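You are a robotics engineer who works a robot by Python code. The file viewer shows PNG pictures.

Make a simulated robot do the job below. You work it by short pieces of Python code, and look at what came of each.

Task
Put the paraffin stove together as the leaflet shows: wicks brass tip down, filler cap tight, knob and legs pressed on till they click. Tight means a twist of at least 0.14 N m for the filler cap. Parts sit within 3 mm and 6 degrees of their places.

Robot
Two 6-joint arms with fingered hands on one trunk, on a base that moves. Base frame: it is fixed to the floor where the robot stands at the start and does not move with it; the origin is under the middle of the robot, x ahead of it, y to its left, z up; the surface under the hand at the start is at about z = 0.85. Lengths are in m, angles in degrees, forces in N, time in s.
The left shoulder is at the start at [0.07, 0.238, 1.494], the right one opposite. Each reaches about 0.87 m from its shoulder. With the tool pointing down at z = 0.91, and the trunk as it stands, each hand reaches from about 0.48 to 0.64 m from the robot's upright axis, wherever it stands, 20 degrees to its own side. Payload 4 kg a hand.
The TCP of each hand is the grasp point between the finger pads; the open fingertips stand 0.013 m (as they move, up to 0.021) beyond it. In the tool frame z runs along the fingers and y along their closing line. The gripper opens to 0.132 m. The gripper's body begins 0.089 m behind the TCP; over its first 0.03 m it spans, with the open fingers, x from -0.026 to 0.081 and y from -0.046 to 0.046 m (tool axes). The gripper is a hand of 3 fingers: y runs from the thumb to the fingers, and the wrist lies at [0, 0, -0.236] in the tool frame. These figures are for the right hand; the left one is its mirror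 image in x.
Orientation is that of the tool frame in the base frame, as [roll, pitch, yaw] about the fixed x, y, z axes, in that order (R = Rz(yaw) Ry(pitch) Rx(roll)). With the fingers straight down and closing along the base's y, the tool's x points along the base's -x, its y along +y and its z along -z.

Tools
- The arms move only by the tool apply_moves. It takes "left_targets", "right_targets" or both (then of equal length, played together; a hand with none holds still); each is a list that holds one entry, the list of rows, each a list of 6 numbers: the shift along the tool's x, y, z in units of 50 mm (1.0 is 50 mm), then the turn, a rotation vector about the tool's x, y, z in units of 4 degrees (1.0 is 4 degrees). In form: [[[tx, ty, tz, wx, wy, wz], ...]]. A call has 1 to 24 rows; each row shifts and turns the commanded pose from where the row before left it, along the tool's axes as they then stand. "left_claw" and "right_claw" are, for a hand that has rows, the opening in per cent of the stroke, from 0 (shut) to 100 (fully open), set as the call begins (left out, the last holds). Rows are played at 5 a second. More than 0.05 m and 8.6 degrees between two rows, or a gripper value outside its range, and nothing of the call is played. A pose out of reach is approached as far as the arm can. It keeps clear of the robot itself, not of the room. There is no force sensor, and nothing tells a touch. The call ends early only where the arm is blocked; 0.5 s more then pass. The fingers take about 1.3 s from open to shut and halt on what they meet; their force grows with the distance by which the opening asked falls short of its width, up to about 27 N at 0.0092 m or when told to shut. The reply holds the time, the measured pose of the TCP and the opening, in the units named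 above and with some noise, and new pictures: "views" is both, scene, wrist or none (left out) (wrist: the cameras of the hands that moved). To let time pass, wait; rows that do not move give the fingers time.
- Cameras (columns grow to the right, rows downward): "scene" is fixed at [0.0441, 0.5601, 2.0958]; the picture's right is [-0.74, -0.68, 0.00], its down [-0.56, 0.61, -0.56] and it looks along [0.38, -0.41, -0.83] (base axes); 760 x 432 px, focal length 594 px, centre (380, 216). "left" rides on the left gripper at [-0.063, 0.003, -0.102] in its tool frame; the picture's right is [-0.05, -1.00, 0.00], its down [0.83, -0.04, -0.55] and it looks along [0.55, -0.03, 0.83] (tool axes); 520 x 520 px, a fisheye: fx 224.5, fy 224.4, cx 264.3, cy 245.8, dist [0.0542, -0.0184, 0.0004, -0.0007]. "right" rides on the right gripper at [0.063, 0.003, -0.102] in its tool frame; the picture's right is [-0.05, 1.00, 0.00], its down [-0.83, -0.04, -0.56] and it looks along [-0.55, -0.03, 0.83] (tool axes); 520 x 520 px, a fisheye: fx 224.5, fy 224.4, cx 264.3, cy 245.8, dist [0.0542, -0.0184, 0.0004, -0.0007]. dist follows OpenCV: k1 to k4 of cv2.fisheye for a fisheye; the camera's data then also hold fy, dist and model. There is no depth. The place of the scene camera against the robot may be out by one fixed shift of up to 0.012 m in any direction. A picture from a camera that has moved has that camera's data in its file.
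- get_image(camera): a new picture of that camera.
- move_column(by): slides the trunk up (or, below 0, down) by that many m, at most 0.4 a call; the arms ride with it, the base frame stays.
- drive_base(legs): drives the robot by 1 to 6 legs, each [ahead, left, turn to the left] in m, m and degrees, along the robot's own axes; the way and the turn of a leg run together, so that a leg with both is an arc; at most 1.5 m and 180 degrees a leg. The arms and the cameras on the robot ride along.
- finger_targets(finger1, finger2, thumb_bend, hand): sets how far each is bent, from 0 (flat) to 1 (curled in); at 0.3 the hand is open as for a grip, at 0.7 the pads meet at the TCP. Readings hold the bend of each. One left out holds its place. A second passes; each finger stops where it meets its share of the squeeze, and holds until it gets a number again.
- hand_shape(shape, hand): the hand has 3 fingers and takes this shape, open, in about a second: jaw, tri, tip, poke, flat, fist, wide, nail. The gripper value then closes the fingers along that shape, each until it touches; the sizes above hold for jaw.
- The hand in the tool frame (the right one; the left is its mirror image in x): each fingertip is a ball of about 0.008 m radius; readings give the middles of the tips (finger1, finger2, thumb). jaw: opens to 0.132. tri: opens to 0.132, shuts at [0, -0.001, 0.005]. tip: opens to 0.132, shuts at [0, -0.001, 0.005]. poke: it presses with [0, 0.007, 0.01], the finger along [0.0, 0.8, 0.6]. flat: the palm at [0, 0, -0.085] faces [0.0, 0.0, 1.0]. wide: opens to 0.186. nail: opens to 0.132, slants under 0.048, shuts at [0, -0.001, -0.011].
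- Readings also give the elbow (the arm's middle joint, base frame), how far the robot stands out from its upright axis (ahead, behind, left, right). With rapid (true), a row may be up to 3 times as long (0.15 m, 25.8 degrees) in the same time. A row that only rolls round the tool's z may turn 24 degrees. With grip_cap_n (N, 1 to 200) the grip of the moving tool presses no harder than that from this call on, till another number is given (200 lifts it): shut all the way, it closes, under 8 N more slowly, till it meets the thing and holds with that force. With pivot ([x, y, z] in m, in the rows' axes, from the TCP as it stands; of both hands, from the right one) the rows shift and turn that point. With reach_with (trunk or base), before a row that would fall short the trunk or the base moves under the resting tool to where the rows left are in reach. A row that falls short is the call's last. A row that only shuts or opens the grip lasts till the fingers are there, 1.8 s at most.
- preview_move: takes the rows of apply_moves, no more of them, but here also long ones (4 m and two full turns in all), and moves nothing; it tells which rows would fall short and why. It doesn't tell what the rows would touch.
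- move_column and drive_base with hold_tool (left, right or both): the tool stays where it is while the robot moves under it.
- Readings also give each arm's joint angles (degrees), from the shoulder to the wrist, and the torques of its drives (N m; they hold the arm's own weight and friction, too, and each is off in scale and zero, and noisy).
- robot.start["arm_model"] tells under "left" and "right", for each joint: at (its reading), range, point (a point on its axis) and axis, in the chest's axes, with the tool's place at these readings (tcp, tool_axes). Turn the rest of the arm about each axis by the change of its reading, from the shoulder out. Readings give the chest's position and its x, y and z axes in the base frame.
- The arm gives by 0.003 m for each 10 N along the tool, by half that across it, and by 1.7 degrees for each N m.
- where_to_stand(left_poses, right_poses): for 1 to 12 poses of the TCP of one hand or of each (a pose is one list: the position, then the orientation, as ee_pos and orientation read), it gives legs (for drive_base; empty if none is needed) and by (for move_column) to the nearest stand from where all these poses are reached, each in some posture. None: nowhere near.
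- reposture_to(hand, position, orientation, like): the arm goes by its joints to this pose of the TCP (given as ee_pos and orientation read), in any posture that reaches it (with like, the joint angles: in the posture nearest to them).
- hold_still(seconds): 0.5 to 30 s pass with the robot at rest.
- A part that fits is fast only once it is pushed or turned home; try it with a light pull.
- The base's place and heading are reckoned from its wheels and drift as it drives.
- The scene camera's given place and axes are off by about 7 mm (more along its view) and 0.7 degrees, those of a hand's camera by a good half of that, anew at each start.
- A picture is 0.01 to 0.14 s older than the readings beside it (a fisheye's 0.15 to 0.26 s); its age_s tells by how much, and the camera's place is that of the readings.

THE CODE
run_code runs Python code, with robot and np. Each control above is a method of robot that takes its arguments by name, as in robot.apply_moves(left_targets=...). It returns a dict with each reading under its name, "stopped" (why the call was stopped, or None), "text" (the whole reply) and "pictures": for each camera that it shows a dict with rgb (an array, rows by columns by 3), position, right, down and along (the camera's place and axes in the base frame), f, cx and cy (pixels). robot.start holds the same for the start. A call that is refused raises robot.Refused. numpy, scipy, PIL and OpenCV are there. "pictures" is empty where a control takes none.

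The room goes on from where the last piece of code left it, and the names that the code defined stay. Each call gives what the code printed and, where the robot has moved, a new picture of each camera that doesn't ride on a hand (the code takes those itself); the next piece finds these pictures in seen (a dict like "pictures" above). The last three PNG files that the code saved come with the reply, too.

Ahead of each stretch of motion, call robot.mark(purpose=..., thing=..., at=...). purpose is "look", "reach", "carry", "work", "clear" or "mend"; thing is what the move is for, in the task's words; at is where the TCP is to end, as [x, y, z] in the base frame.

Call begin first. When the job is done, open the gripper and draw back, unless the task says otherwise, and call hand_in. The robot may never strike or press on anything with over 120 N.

Request:
begin()

```text
The code runs in /workdir/runs/start0.
clock: 0.0
left_ee_pos: [0.4585, 0.3381, 1.0773]
left_orientation: [-180.0, -0.1, 180.0]
left_width: 0.1318
left_shape: jaw
left_bend: [0.3, 0.3, 0.3]
left_fingertips: [[-0.0122, 0.0744, 0.005], [0.0115, 0.0741, 0.0051], [-0.0003, -0.0749, 0.004]]
left_joint angles: [11.2, 21.4, 0.0, 104.8, 23.3, -114.8, 95.9]
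left_joint torques: [9.12, 4.31, -0.04, 4.94, -0.08, -0.03, 0.0]
left_elbow: [0.156, 0.3551, 1.2086]
right_ee_pos: [0.6067, -0.1337, 1.077]
right_orientation: [-180.0, -0.2, -180.0]
right_width: 0.1319
right_shape: jaw
right_bend: [0.3, 0.3, 0.3]
right_fingertips: [[0.0119, 0.0737, 0.0048], [-0.0119, 0.0735, 0.0053], [0.0006, -0.075, 0.0042]]
right_joint angles: [39.2, -12.2, 0.0, 63.9, -9.7, -103.4, -84.5]
right_joint torques: [16.85, -5.86, 1.54, 8.46, -0.13, 0.02, 0.28]
right_elbow: [0.2934, -0.171, 1.2695]
trunk travel left (down, up): [-0.94, 0.0]
robot x, y, heading: [0.0011, -0.0007, -0.2]
stands out: [0.647, 0.235, 0.42, 0.302]
chest position: [0.0046, 0.001, 1.4944]
chest axes: [[1.0, 0.0, -0.0028], [0.0, 1.0, -0.0007], [0.0028, 0.0007, 1.0]]
at 0 s; pictures: scene
```

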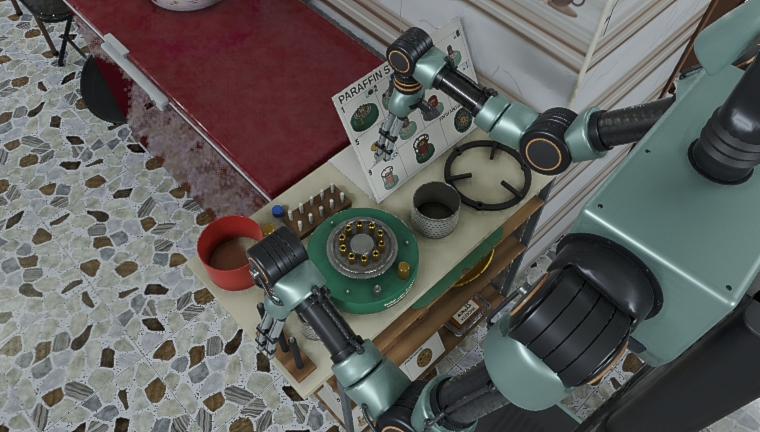

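```python
import numpy as np, cv2
from PIL import Image
print(robot.start.keys())
print(robot.start['arm_model'])
P={}
for c in ['scene','left','right']:
    r=robot.get_image(camera=c)
    p=r['pictures'][c]; P[c]=p
    print({k:v for k,v in p.items() if k!='rgb'})
    im=Image.fromarray(p['rgb']); s=2
    im.resize((im.width*s,im.height*s),Image.LANCZOS).save(c+'.png')
```

```text
dict_keys(['stopped', 'text', 'clock', 'left_ee_pos', 'left_orientation', 'left_width', 'left_shape', 'left_bend', 'left_fingertips', 'left_joint angles', 'left_joint torques', 'left_elbow', 'right_ee_pos', 'right_orientation', 'right_width', 'right_shape', 'right_bend', 'right_fingertips', 'right_joint angles', 'right_joint torques', 'right_elbow', 'trunk travel left (down, up)', 'robot x, y, heading', 'stands out', 'chest position', 'chest axes', 'pictures', 'arm_model'])
{'left': {'at': [11.18, 21.44, 0.0, 104.82, 23.28, -114.8, 95.91], 'range': [[-66.0, 170.0], [-23.0, 147.0], [0.0, 0.0], [2.0, 144.0], [-164.0, 164.0], [-115.0, 115.0], [-172.0, 172.0]], 'point': [[0.0659, 0.1668, 0.0007], [0.0659, 0.2366, 0.0008], [0.0835, 0.2718, -0.0869], [0.1538, 0.354, -0.2858], [0.2576, 0.3551, -0.2679], [0.4509, 0.335, -0.1771], [0.4511, 0.335, -0.2321]], 'axis': [[0.0, -1.0, -0.0007], [0.9805, -0.0001, 0.1966], [0.0, 0.0, 0.0], [0.0719, -0.9305, -0.3592], [-0.9011, 0.0938, -0.4234], [-0.103, -0.9947, -0.0012], [-0.0045, -0.0008, 1.0]], 'slides': [False, False, False, False, False, False, False], 'tcp': [0.452, 0.3351, -0.4134], 'tool_axes': [[-1.0, 0.0, -0.0045], [0.0, 1.0, 0.0008], [0.0045, 0.0008, -1.0]]}, 'right': {'at': [39.18, -12.24, 0.0, 63.88, -9.72, -103.42, -84.47], 'range': [[-66.0, 170.0], [-23.0, 147.0], [0.0, 0.0], [2.0, 144.0], [-164.0, 164.0], [-115.0, 115.0], [-172.0, 172.0]], 'point':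 [[0.0659, -0.169, 0.0005], [0.0659, -0.2388, 0.0004], [0.1254, -0.2184, -0.0722], [0.2876, -0.1707, -0.2228], [0.3917, -0.1556, -0.2276], [0.5991, -0.1356, -0.1768], [0.5994, -0.1355, -0.2318]], 'axis': [[0.0, -1.0, -0.0007], [-0.7734, 0.0005, -0.6339], [0.0, 0.0, 0.0], [0.1344, -0.9772, -0.1646], [0.9672, 0.0931, 0.2365], [0.096, -0.9954, -0.0006], [0.0045, 0.001, -1.0]], 'slides': [False, False, False, False, False, False, False], 'tcp': [0.6002, -0.1353, -0.4132], 'tool_axes': [[-1.0, 0.0004, -0.0045], [0.0003, 1.0, 0.001], [0.0045, 0.001, -1.0]]}}
{'position': array([0.0441, 0.5601, 2.0958]), 'right': array([-0.7357, -0.6773,  0.    ]), 'down': array([-0.5634,  0.612 , -0.5551]), 'along': array([ 0.3759, -0.4084, -0.8318]), 'f': 593.5, 'cx': 380.0, 'cy': 216.0, 'age_s': 0.072}
{'position': array([0.5216, 0.3412, 1.1803]), 'right': array([ 5.290e-02, -9.986e-01,  1.000e-04]), 'down': array([-0.8297, -0.0439,  0.5564]), 'along': array([-0.5556, -0.0295, -0.8309]), 'f': 224.5, 'cx': 264.3, 'cy': 245.8, 'fy': 224.4, 'dist': array([ 0.0542, -0.0184,  0.0004, -0.0007]), 'model': 'fisheye', 'age_s': 0.185}
{'position': array([ 0.5443, -0.1304,  1.1805]), 'right': array([ 0.0532,  0.9986, -0.0013]), 'down': array([ 0.831 , -0.0435,  0.5546]), 'along': array([ 0.5537, -0.0306, -0.8321]), 'f': 224.5, 'cx': 264.3, 'cy': 245.8, 'fy': 224.4, 'dist': array([ 0.0542, -0.0184,  0.0004, -0.0007]), 'model': 'fisheye', 'age_s': 0.253}
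at 0 s; pictures: scene.png, left.png, right.png
```

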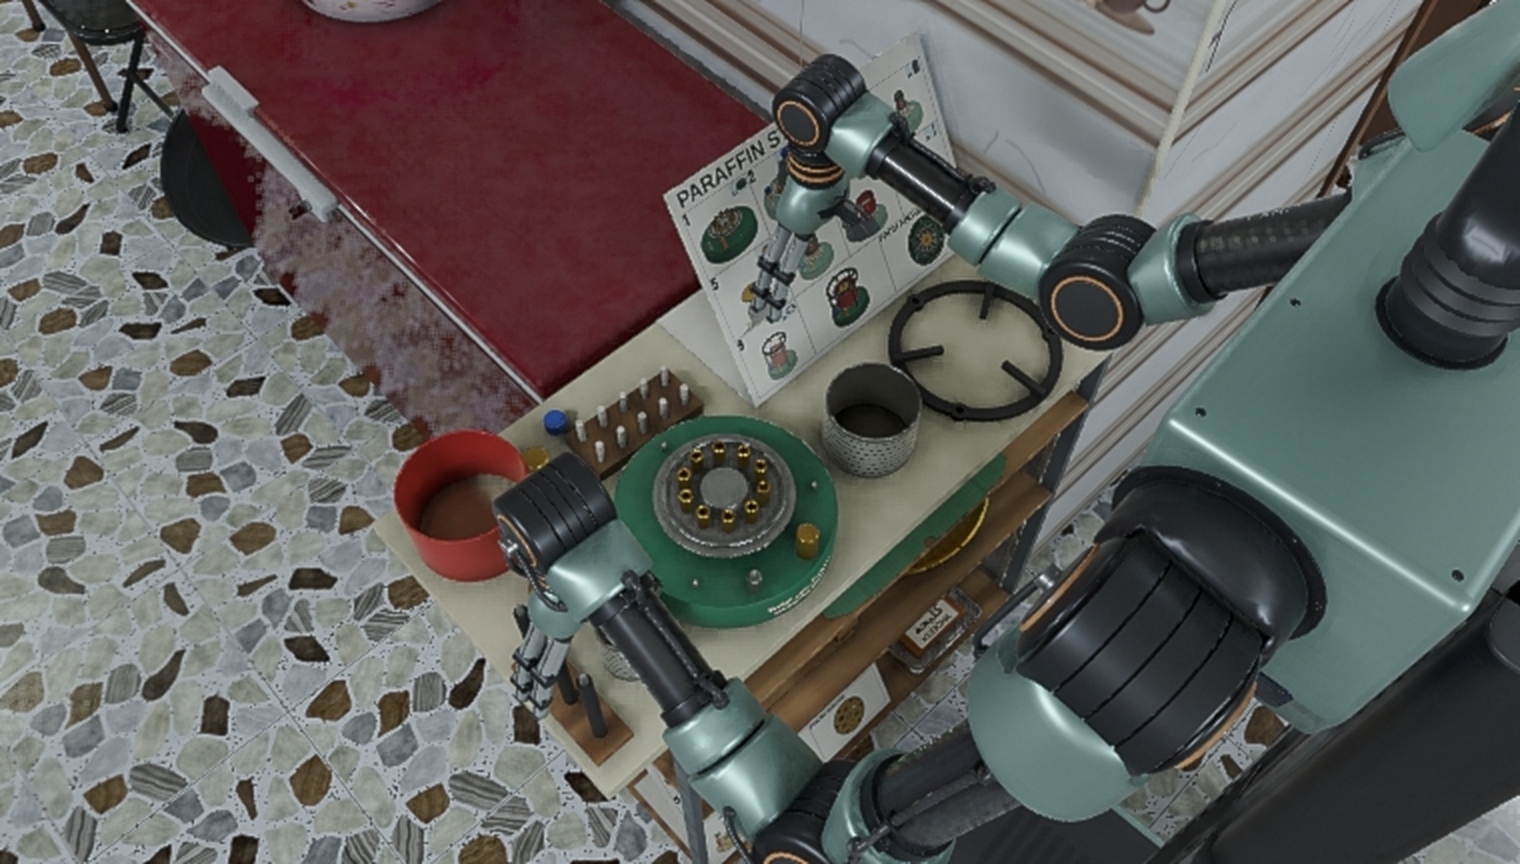

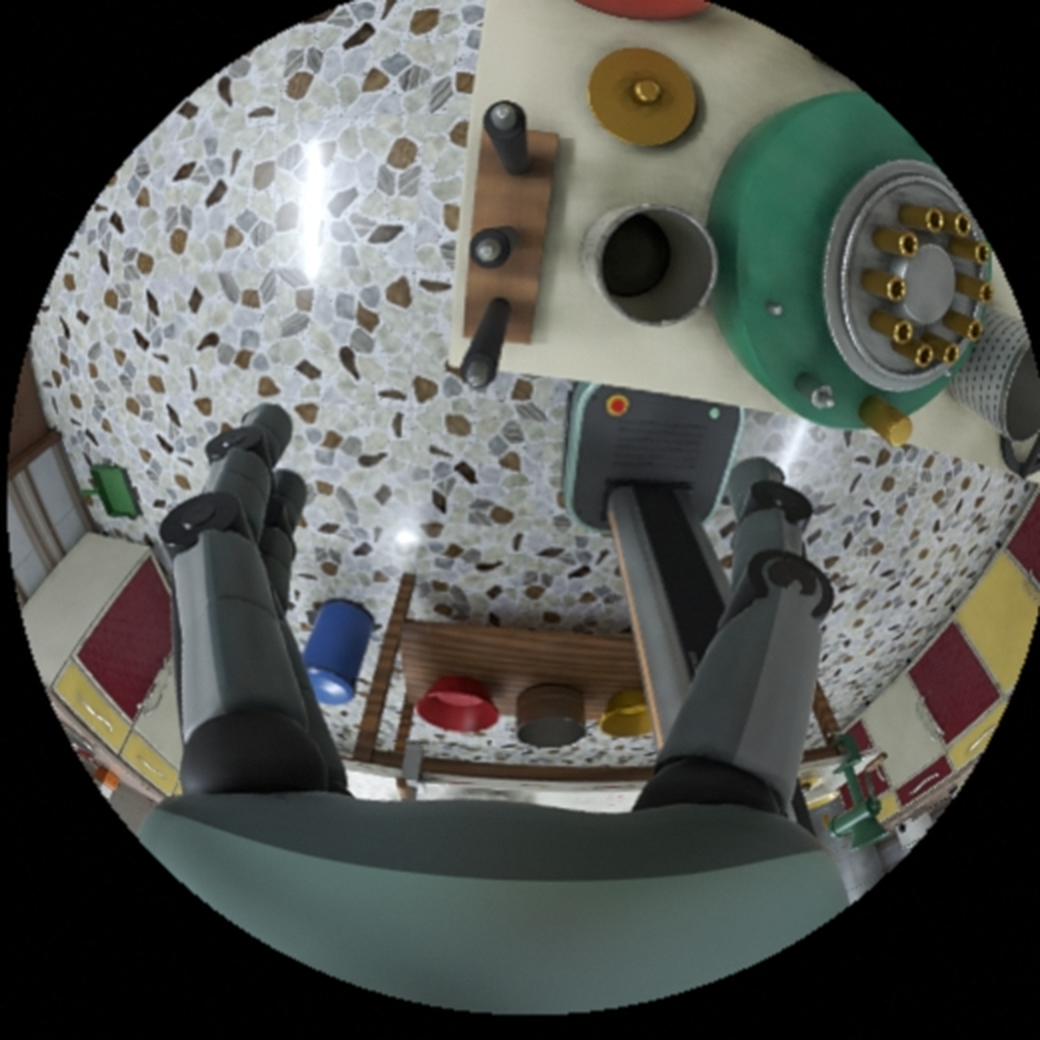

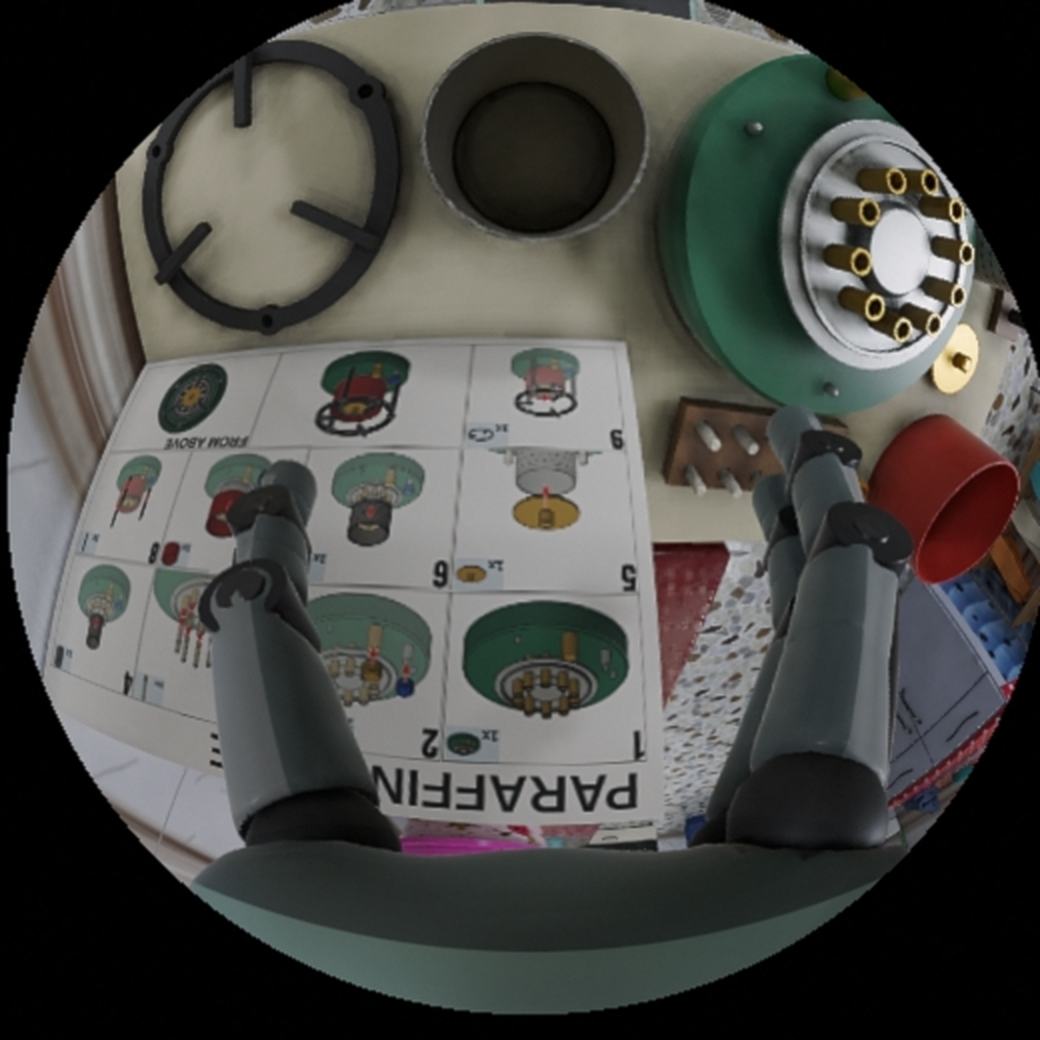

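```python
from scipy.spatial.transform import Rotation as Rot
def grab(c,n=6):
    acc=[];ps=[]
    for i in range(n):
        p=robot.get_image(camera=c)['pictures'][c]; acc.append(p['rgb'].astype(np.float32)); ps.append(p)
    q=dict(ps[-1]); q['rgb']=np.clip(np.mean(acc,0),0,255).astype(np.uint8)
    for k in ['position','right','down','along']:
        q[k]=np.mean([x[k] for x in ps],0)
    return q
def camR(p):
    M=np.stack([p['right'],p['down'],p['along']],1)
    u,s,vt=np.linalg.svd(M); return u@vt
def proj(p,X):
    X=np.asarray(X,float); v=(X-p['position'])@camR(p)
    if p.get('model')=='fisheye':
        r=np.hypot(v[...,0],v[...,1]); th=np.arctan2(r,v[...,2]); k=p['dist']
        td=th*(1+k[0]*th**2+k[1]*th**4+k[2]*th**6+k[3]*th**8); s=td/np.maximum(r,1e-12)
        return np.stack([p['f']*v[...,0]*s+p['cx'],p['fy']*v[...,1]*s+p['cy']],-1)
    return np.stack([p['f']*v[...,0]/v[...,2]+p['cx'],p['f']*v[...,1]/v[...,2]+p['cy']],-1)
def ray(p,uv):
    uv=np.asarray(uv,float)
    if p.get('model')=='fisheye':
        x=(uv[...,0]-p['cx'])/p['f']; y=(uv[...,1]-p['cy'])/p['fy']; td=np.hypot(x,y); th=td.copy(); k=p['dist']
        for i in range(30):
            th=td/(1+k[0]*th**2+k[1]*th**4+k[2]*th**6+k[3]*th**8)
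        s=np.sin(th)/np.maximum(td,1e-12); v=np.stack([x*s,y*s,np.cos(th)],-1)
    else:
        v=np.stack([(uv[...,0]-p['cx'])/p['f'],(uv[...,1]-p['cy'])/p['f'],np.ones(uv.shape[:-1])],-1)
        v=v/np.linalg.norm(v,axis=-1,keepdims=True)
    return v@camR(p).T
def onz(p,uv,z):
    d=ray(p,uv); t=(z-p['position'][2])/d[...,2]; return p['position']+d*t[...,None]
def tri(obs):
    A=np.zeros((3,3));b=np.zeros(3)
    for p,uv in obs:
        d=ray(p,uv); M=np.eye(3)-np.outer(d,d); A+=M; b+=M@p['position']
    X=np.linalg.solve(A,b)
    return X,[np.round(proj(p,X)-uv,1) for p,uv in obs]
def persp(p,target,fov=60,size=1000,up=(0,0,1),name=None):
    a=np.asarray(target,float)-p['position']; a/=np.linalg.norm(a)
    r=np.cross(a,up); r/=np.linalg.norm(r); d=np.cross(a,r)
    f=size/2/np.tan(np.radians(fov/2))
    q=dict(position=p['position'],right=r,down=d,along=a,f=f,cx=size/2,cy=size/2)
    u,v=np.meshgrid(np.arange(size),np.arange(size))
    D=ray(q,np.stack([u,v],-1)); m=proj(p,p['position']+D).astype(np.float32)
    q['rgb']=cv2.remap(p['rgb'],m[...,0],m[...,1],cv2.INTER_CUBIC)
    if name: Image.fromarray(q['rgb']).save(name)
    return q
def crop(p,x0,y0,x1,y1,s,name):
    im=Image.fromarray(p['rgb'][y0:y1,x0:x1]); im.resize((im.width*s,im.height*s),Image.BICUBIC).save(name)
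def top(p,z,x0,x1,y0,y1,ppm=4000,name=None,grid=0.01):
    # picture: up = +x, left = +y
    H=int(round((x1-x0)*ppm));W=int(round((y1-y0)*ppm))
    u,v=np.meshgrid(np.arange(W),np.arange(H))
    X=np.stack([x1-v/ppm,y1-u/ppm,np.full(u.shape,z)],-1); m=proj(p,X).astype(np.float32)
    im=cv2.remap(p['rgb'],m[...,0],m[...,1],cv2.INTER_CUBIC)
    if grid:
        for x in np.arange(np.ceil(x0/grid)*grid,x1,grid):
            r=int(round((x1-x)*ppm)); cv2.line(im,(0,r),(12,r),(255,255,0),1); cv2.putText(im,'%.3f'%x,(14,r+4),0,0.4,(255,255,0),1)
        for y in np.arange(np.ceil(y0/grid)*grid,y1,grid):
            c=int(round((y1-y)*ppm)); cv2.line(im,(c,0),(c,12),(255,255,0),1); cv2.putText(im,'%.2f'%y,(c-16,24),0,0.4,(255,255,0),1)
    if name: Image.fromarray(im).save(name)
    return im
S0=grab('scene',10);L0=grab('left',10);R0=grab('right',10)
t=R0['position']+ray(R0,np.array([185.,285.]))
q=persp(R0,t,fov=85,size=1400,up=(1,0,0),name='a.png')
crop(S0,180,170,480,400,5,'b.png')
crop(S0,320,10,560,220,6,'c.png')
```

```text
at 0 s; pictures: a.png, b.png, c.png
```

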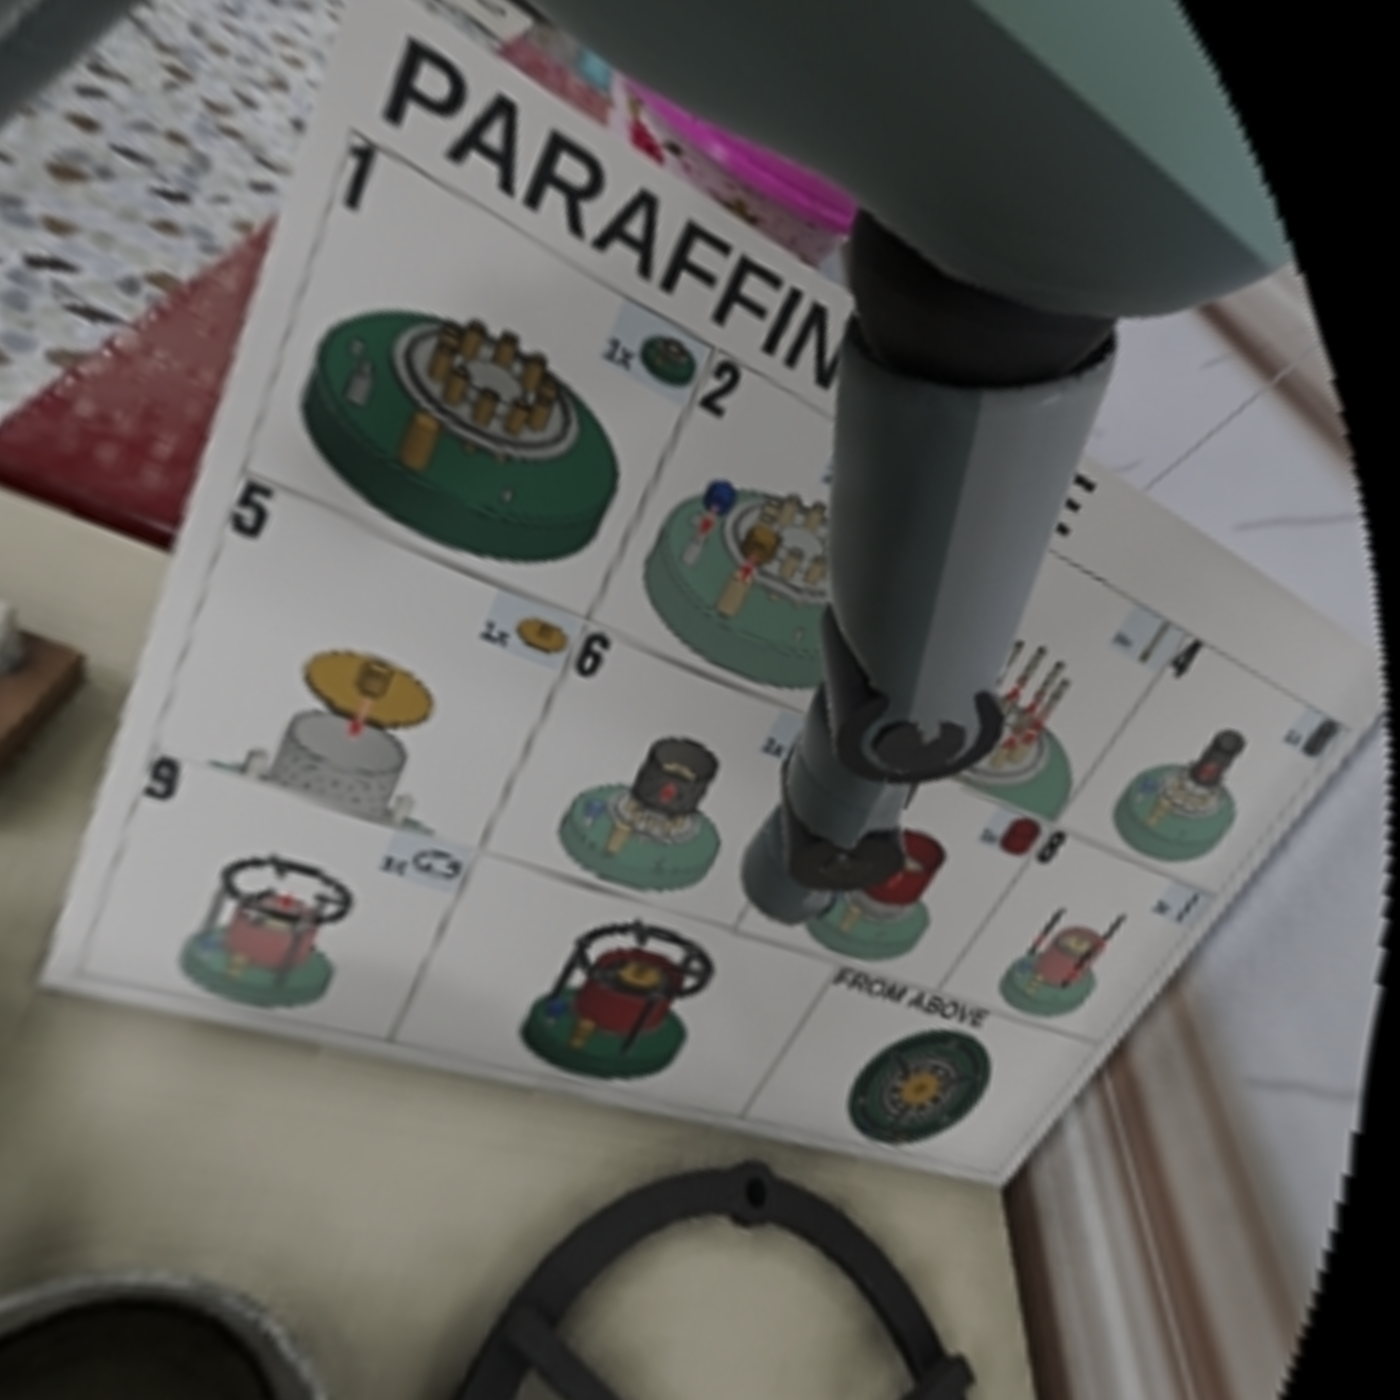

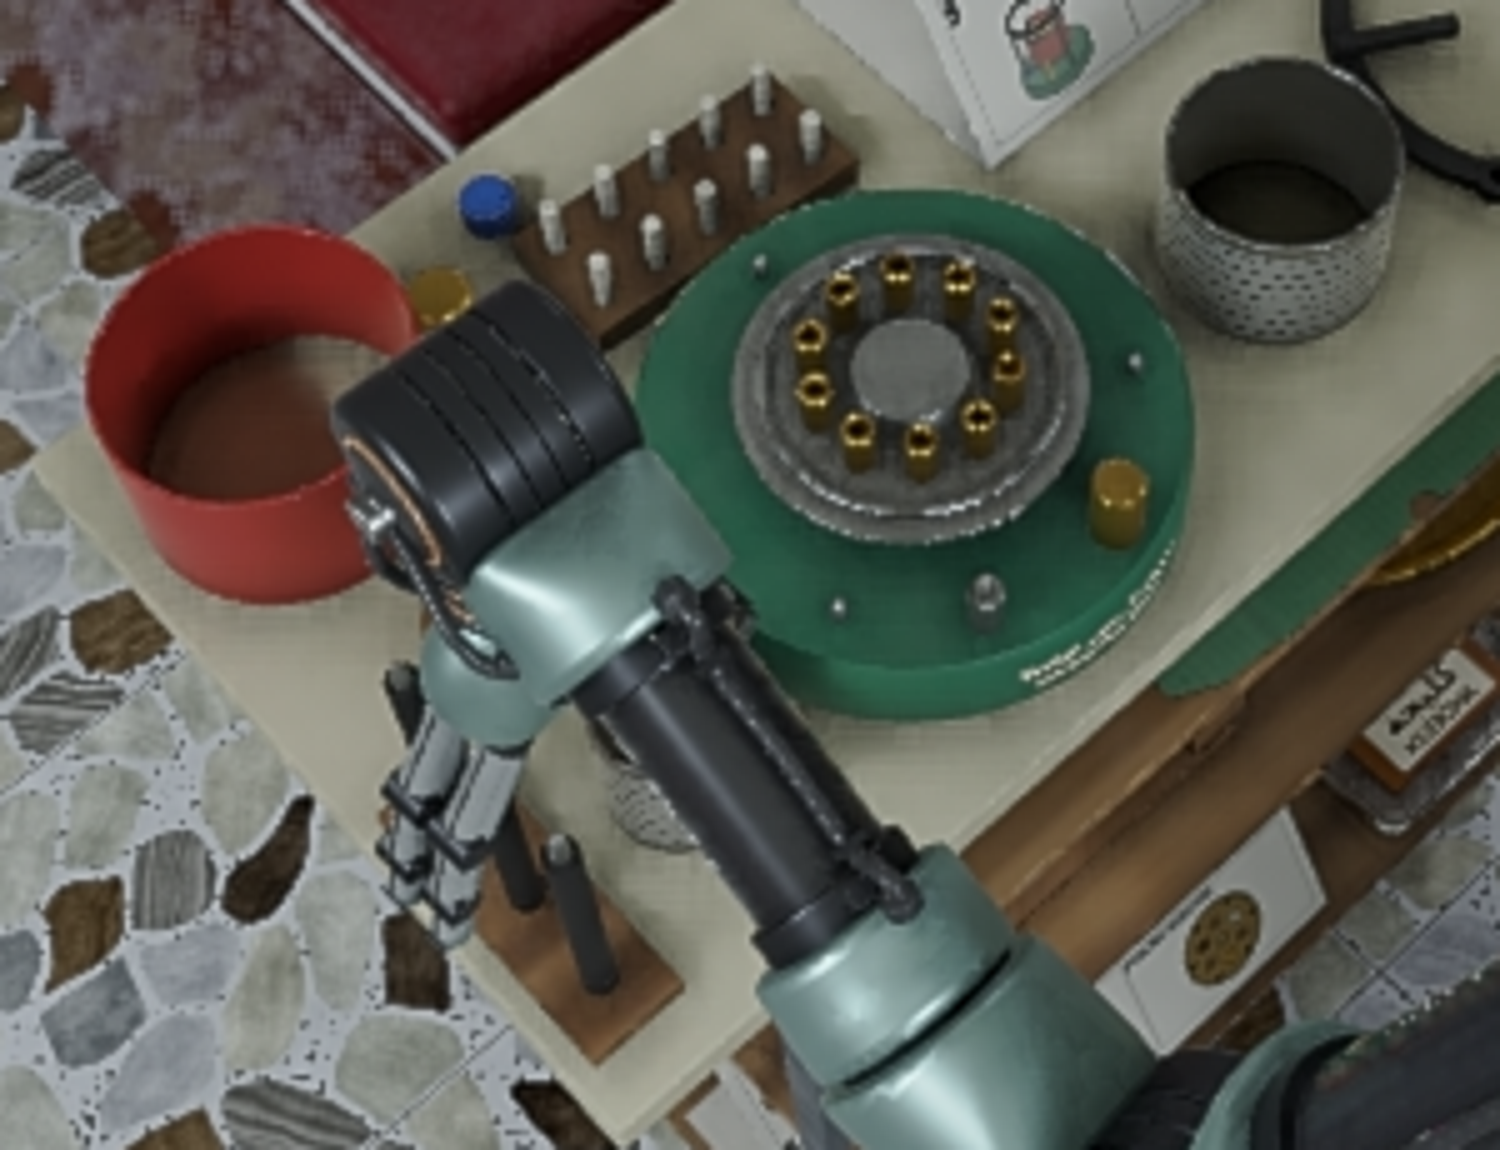

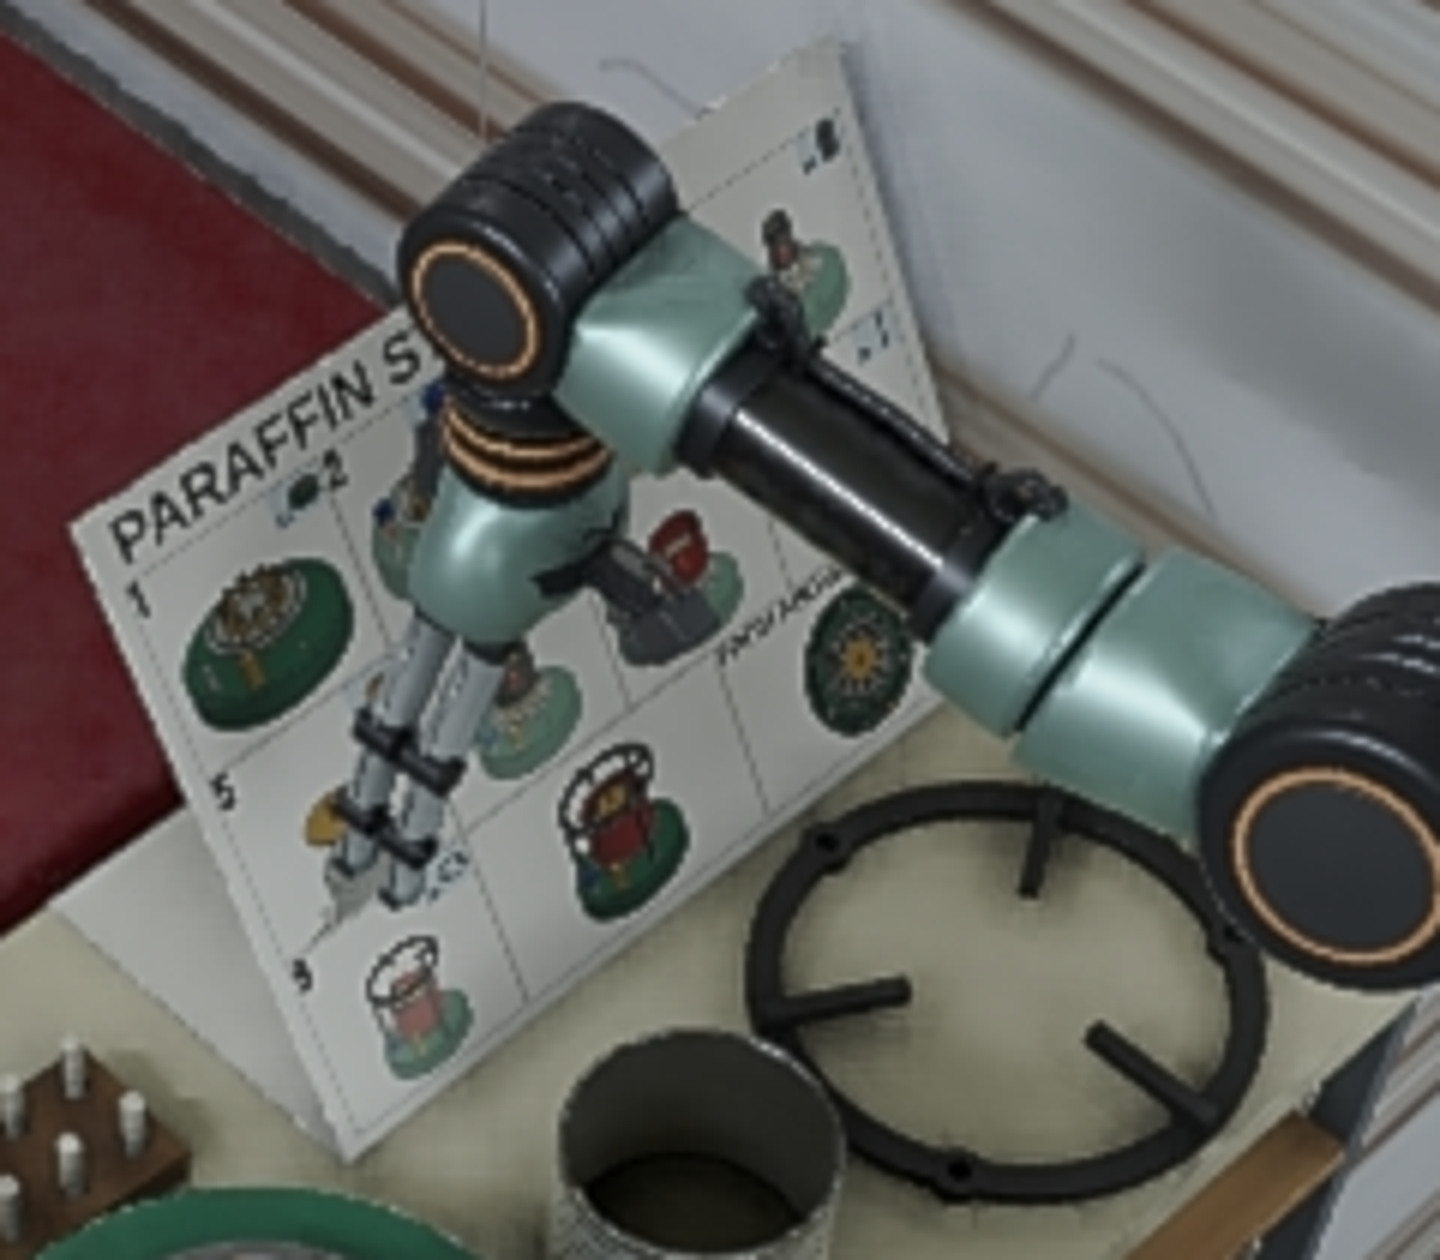

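```python
crop(L0,220,0,520,240,5,'a.png')
crop(R0,300,10,520,310,5,'b.png')
_=top(S0,0.85,0.30,0.78,-0.42,0.40,ppm=1800,name='c.png',grid=0.05)
```

```text
at 0 s; pictures: a.png, b.png, c.png
```

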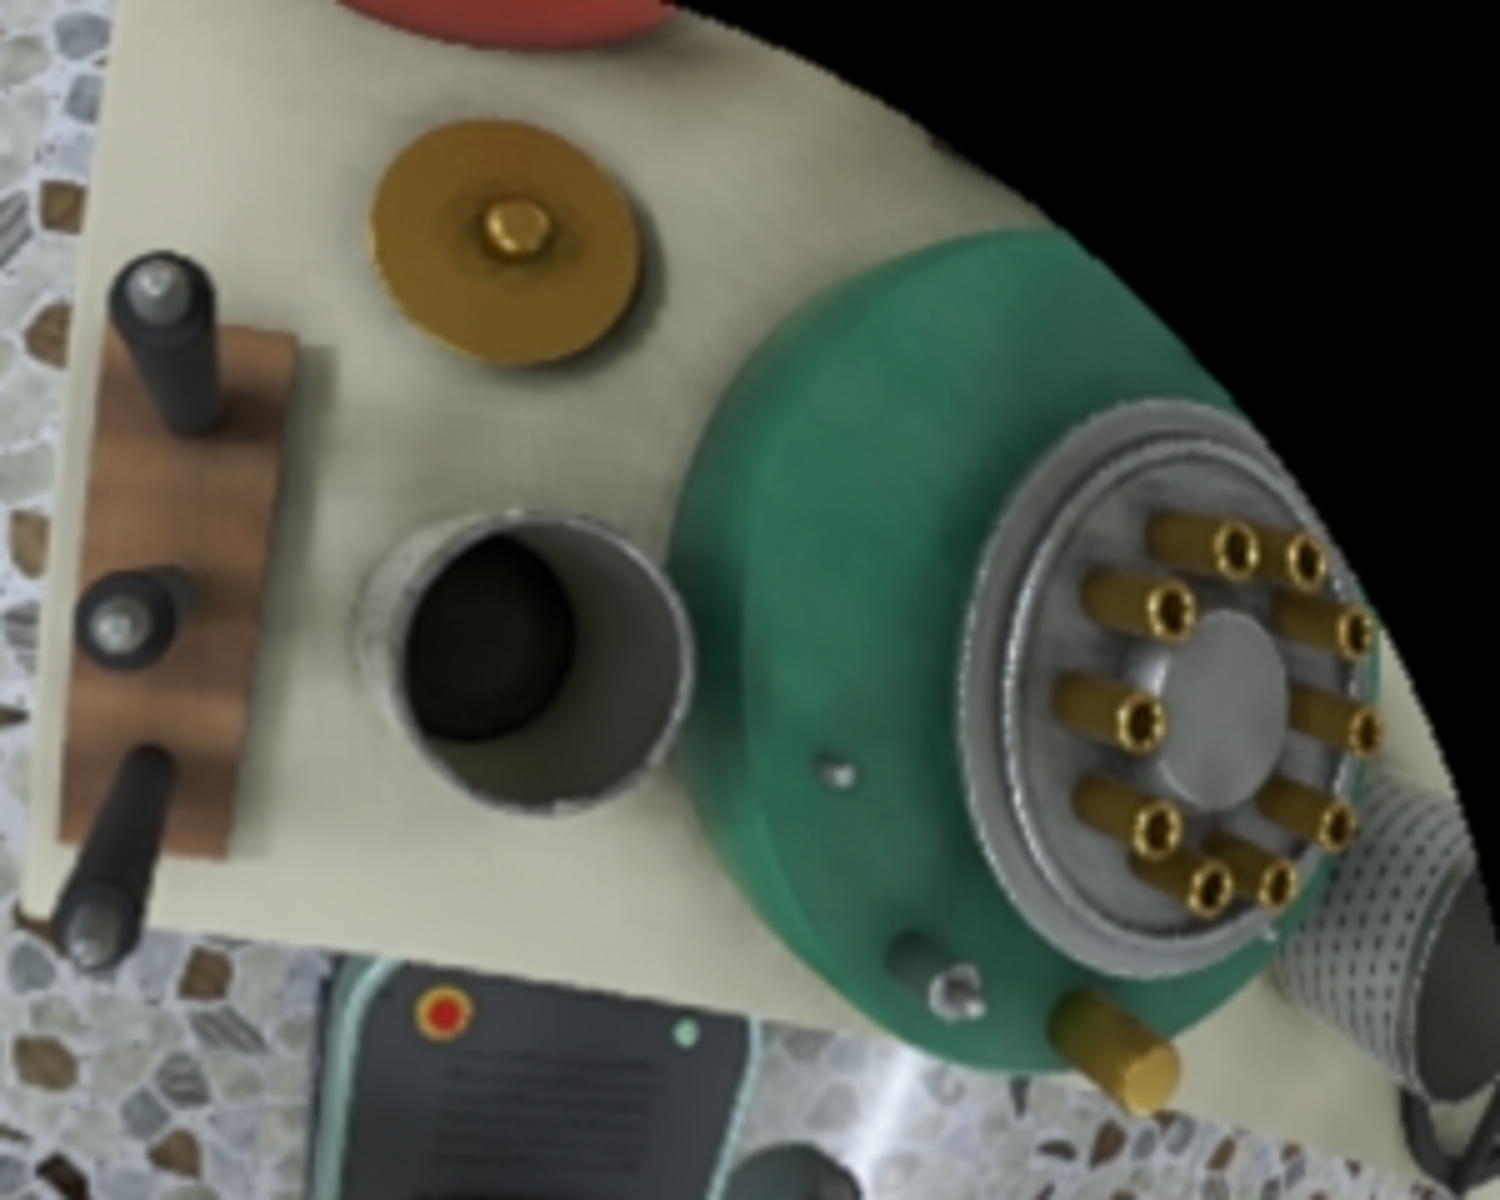

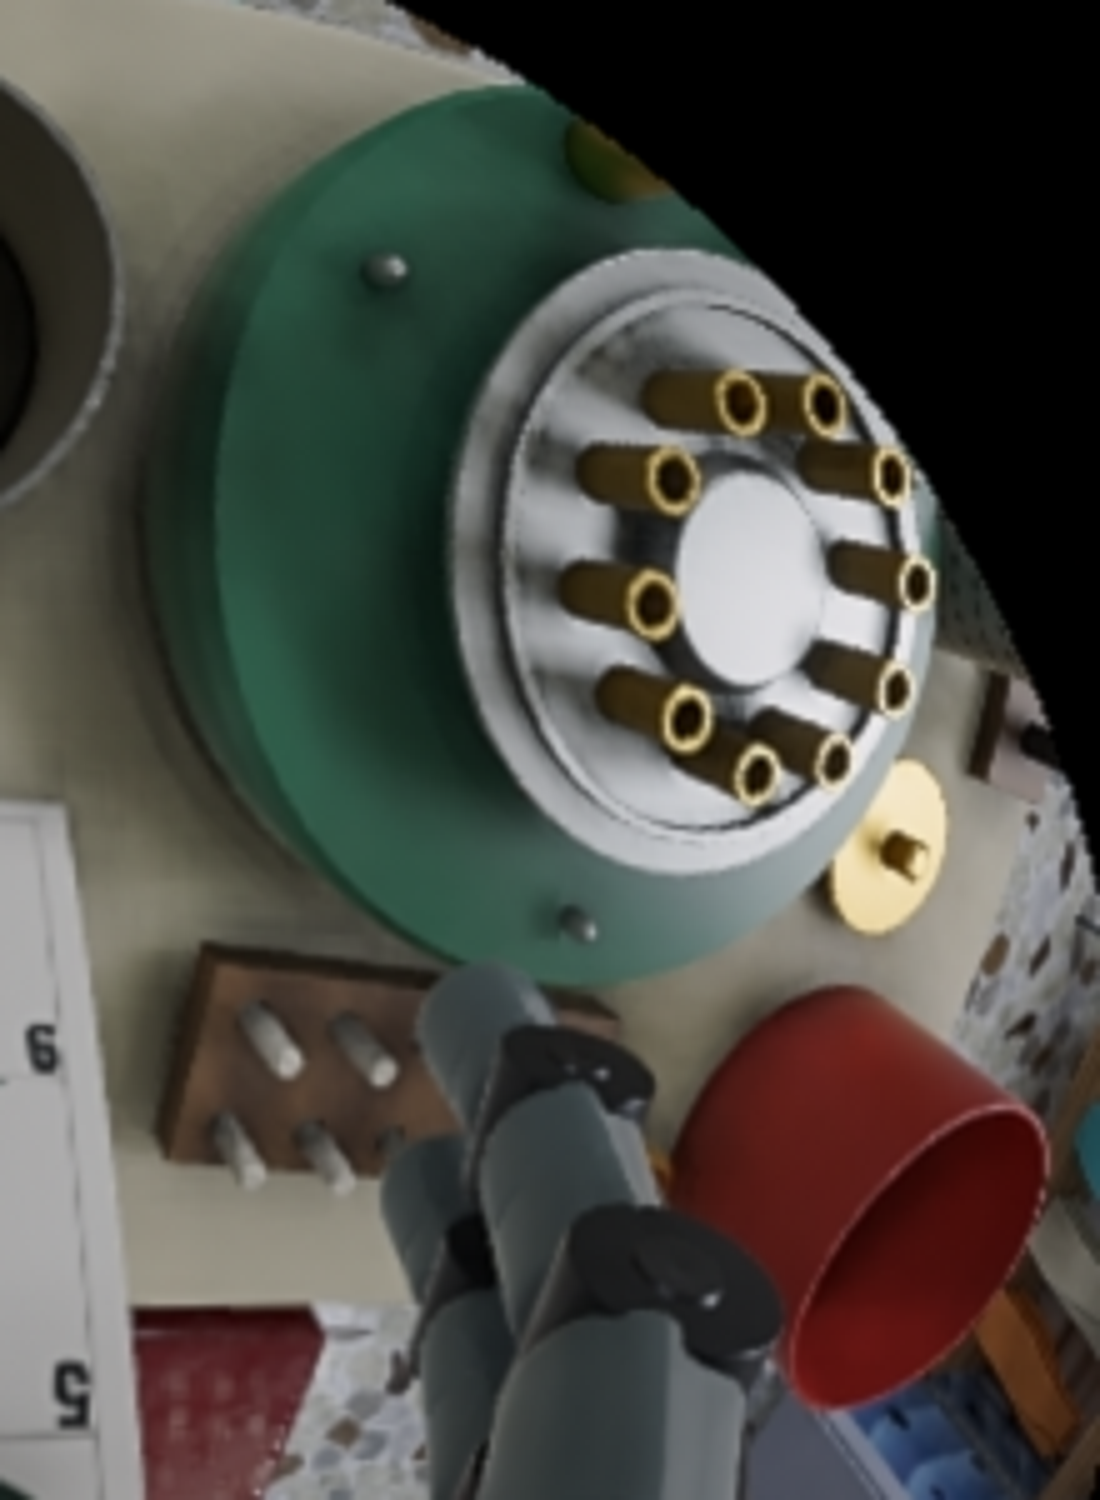

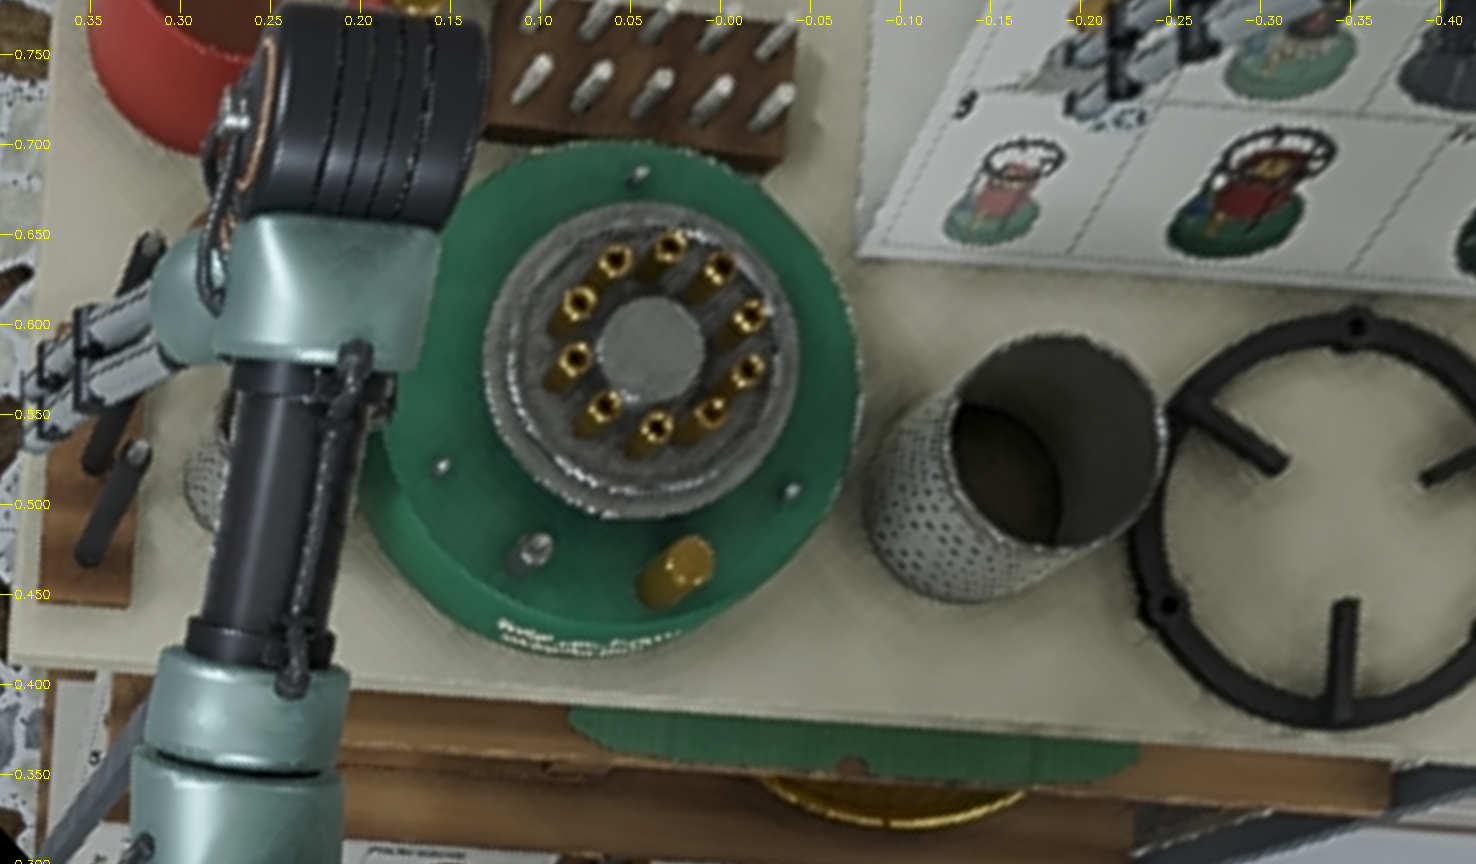

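```python
def cp(U,x0,y0,s): 
    U=np.asarray(U,float); return (U+0.5)/s-0.5+np.array([x0,y0])
sT=cp([(841,290),(810,336),(814,388),(857,427),(920,438),(979,415),(1009,366),(1002,313),(958,274),(898,268)],180,170,5)
lT=cp([(1303,560),(1235,549),(1171,609),(1140,720),(1156,830),(1210,888),(1277,885),(1336,827),(1365,733),(1353,632)],220,0,5)
rT=cp([(755,774),(832,760),(894,688),(915,582),(889,477),(822,404),(741,402),(674,481),(652,604),(686,718)],300,10,5)
np.set_printoptions(precision=4,suppress=True,linewidth=160)
TT=[]
for i in range(10):
    X,e=tri([(L0,lT[i]),(R0,rT[i])]); TT.append(X)
    print(i,X,e,proj(S0,X)-sT[i])
TT=np.array(TT);c=TT.mean(0);print(c,np.linalg.norm(TT[:,:2]-c[:2],axis=1),np.degrees(np.arctan2(*(TT-c)[:,[1,0]].T)))
def S(U):return (S0,cp(U,180,170,5))
def L(U):return (L0,cp(U,220,0,5))
def R(U):return (R0,cp(U,300,10,5))
for n,o in dict(studA=[S((760,262)),R((582,928))],studB=[S((838,605)),L((842,774))],studC=[S((1135,360)),R((393,268))],spindle=[S((987,590)),L((968,996))],neck=[S((1119,482)),L((1151,1077))],spreadknob=[L((520,226)),R((914,860))],leg0=[S((561,848)),L((88,942))],leg2=[S((400,676)),L((157,285))],
  w0=[S((810,120)),R((287,1063))],w1=[S((758,154)),R((382,1072))],w5=[S((761,72)),R((252,1178))],w6=[S((709,104)),R((343,1183))]).items():
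    print(n,*tri(o))
```

```text
0 [0.5833 0.0868 0.9611] [array([ 0.7, -2.1]), array([ 0.1, -2.5])] [-1.5385  4.525 ]
1 [0.5765 0.1135 0.9616] [array([ 0.6, -2.1]), array([ 0.1, -2.3])] [-1.5481  4.3915]
2 [0.5551 0.1323 0.9622] [array([ 0.5, -1.9]), array([ 0.1, -1.9])] [-1.4832  4.8187]
3 [0.5272 0.1347 0.9622] [array([ 0.3, -1.7]), array([ 0.2, -1.6])] [-1.7776  5.2167]
4 [0.5035 0.1201 0.9622] [array([ 0.3, -1.9]), array([ 0.3, -1.8])] [-1.9049  5.1544]
5 [0.4929 0.0939 0.9618] [array([ 0.2, -1.3]), array([ 0.2, -1.3])] [-1.9818  4.9951]
6 [0.4994 0.0672 0.9618] [array([ 0.2, -1.3]), array([ 0.2, -1.5])] [-1.9059  5.3547]
7 [0.5209 0.0486 0.9617] [array([ 0.4, -1.7]), array([ 0.2, -2.2])] [-1.9729  5.1157]
8 [0.5488 0.0459 0.9614] [array([ 0.5, -1.8]), array([ 0.1, -2.4])] [-1.3913  5.1444]
9 [0.5728 0.0608 0.9613] [array([ 0.6, -2. ]), array([ 0.1, -2.5])] [-1.5978  4.4183]
[0.538  0.0904 0.9617] [0.0454 0.0449 0.0453 0.0456 0.0456 0.0453 0.0451 0.0451 0.0458 0.0456] [  -4.5198   30.9635   67.8259  103.7513  139.3449  175.5587 -149.0172 -112.2697  -76.4148  -40.4043]
studA [0.645  0.0741 0.9225] [array([0.5, 0.5]), array([0.1, 1.2])]
studB [0.4924 0.1811 0.9188] [array([-0.6,  2.3]), array([ 4. , -0.7])]
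studC [ 0.4816 -0.0039  0.9239] [array([-0.6, -0.1]), array([-0.6, -1. ])]
spindle [0.4439 0.1362 0.9352] [array([-0.3,  1.9]), array([ 2.9, -0.6])]
neck [0.4328 0.0614 0.9427] [array([0.1, 2.5]), array([ 3.4, -1. ])]
spreadknob [0.6215 0.2732 0.8745] [array([ 0.3, -2.3]), array([ 0. , -1.7])]
leg0 [0.4639 0.3566 1.0185] [array([-1.1,  0.5]), array([2.7, 1.2])]
leg2 [0.5563 0.3512 1.0321] [array([0.3, 0. ]), array([-0.5, -0.6])]
w0 [ 0.6927 -0.0064  0.9102] [array([0.4, 0.5]), array([0. , 1.1])]
w1 [0.6969 0.0252 0.9096] [array([0.5, 0.6]), array([0. , 1.3])]
w5 [ 0.7319 -0.011   0.9096] [array([0.3, 0.5]), array([-0.1,  0.9])]
w6 [0.7363 0.0205 0.9094] [array([0.5, 0.7]), array([-0.1,  1.3])]
at 0 s; pictures: none, as the robot has not moved
```

```python
q=persp(L0,[0.2,0.05,0.25],fov=60,size=1000,up=(1,0,0),name='a.png'); qa=q
crop(S0,400,230,760,432,4,'b.png')
q=persp(R0,[0.25,0.0,0.25],fov=60,size=1000,up=(1,0,0),name='c.png'); qc=q
for poses in ([[0.76,0.13,0.865,180,0,180]],[[0.736,-0.011,0.905,180,0,180],[0.49,0.09,1.03,180,0,180]],[[0.76,0.13,0.865,180,0,180],[0.736,-0.011,0.905,180,0,180],[0.49,0.09,1.03,180,0,180],[0.433,0.06,0.95,180,0,180]]):
    try:
        r=robot.where_to_stand(left_poses=poses); print(r['text'])
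    except Exception as e: print(e)
```

```text
legs: [[0.075, -0.075, 0.0], [0.0, 0.0, -15.0]]
by: -0.3
legs: [[0.075, -0.15, 0.0], [0.0, 0.0, -15.0]]
by: -0.2
legs: [[0.075, -0.15, 0.0], [0.0, 0.0, -15.0]]
by: -0.2
at 0 s; pictures: scene, a.png, b.png, c.png
```

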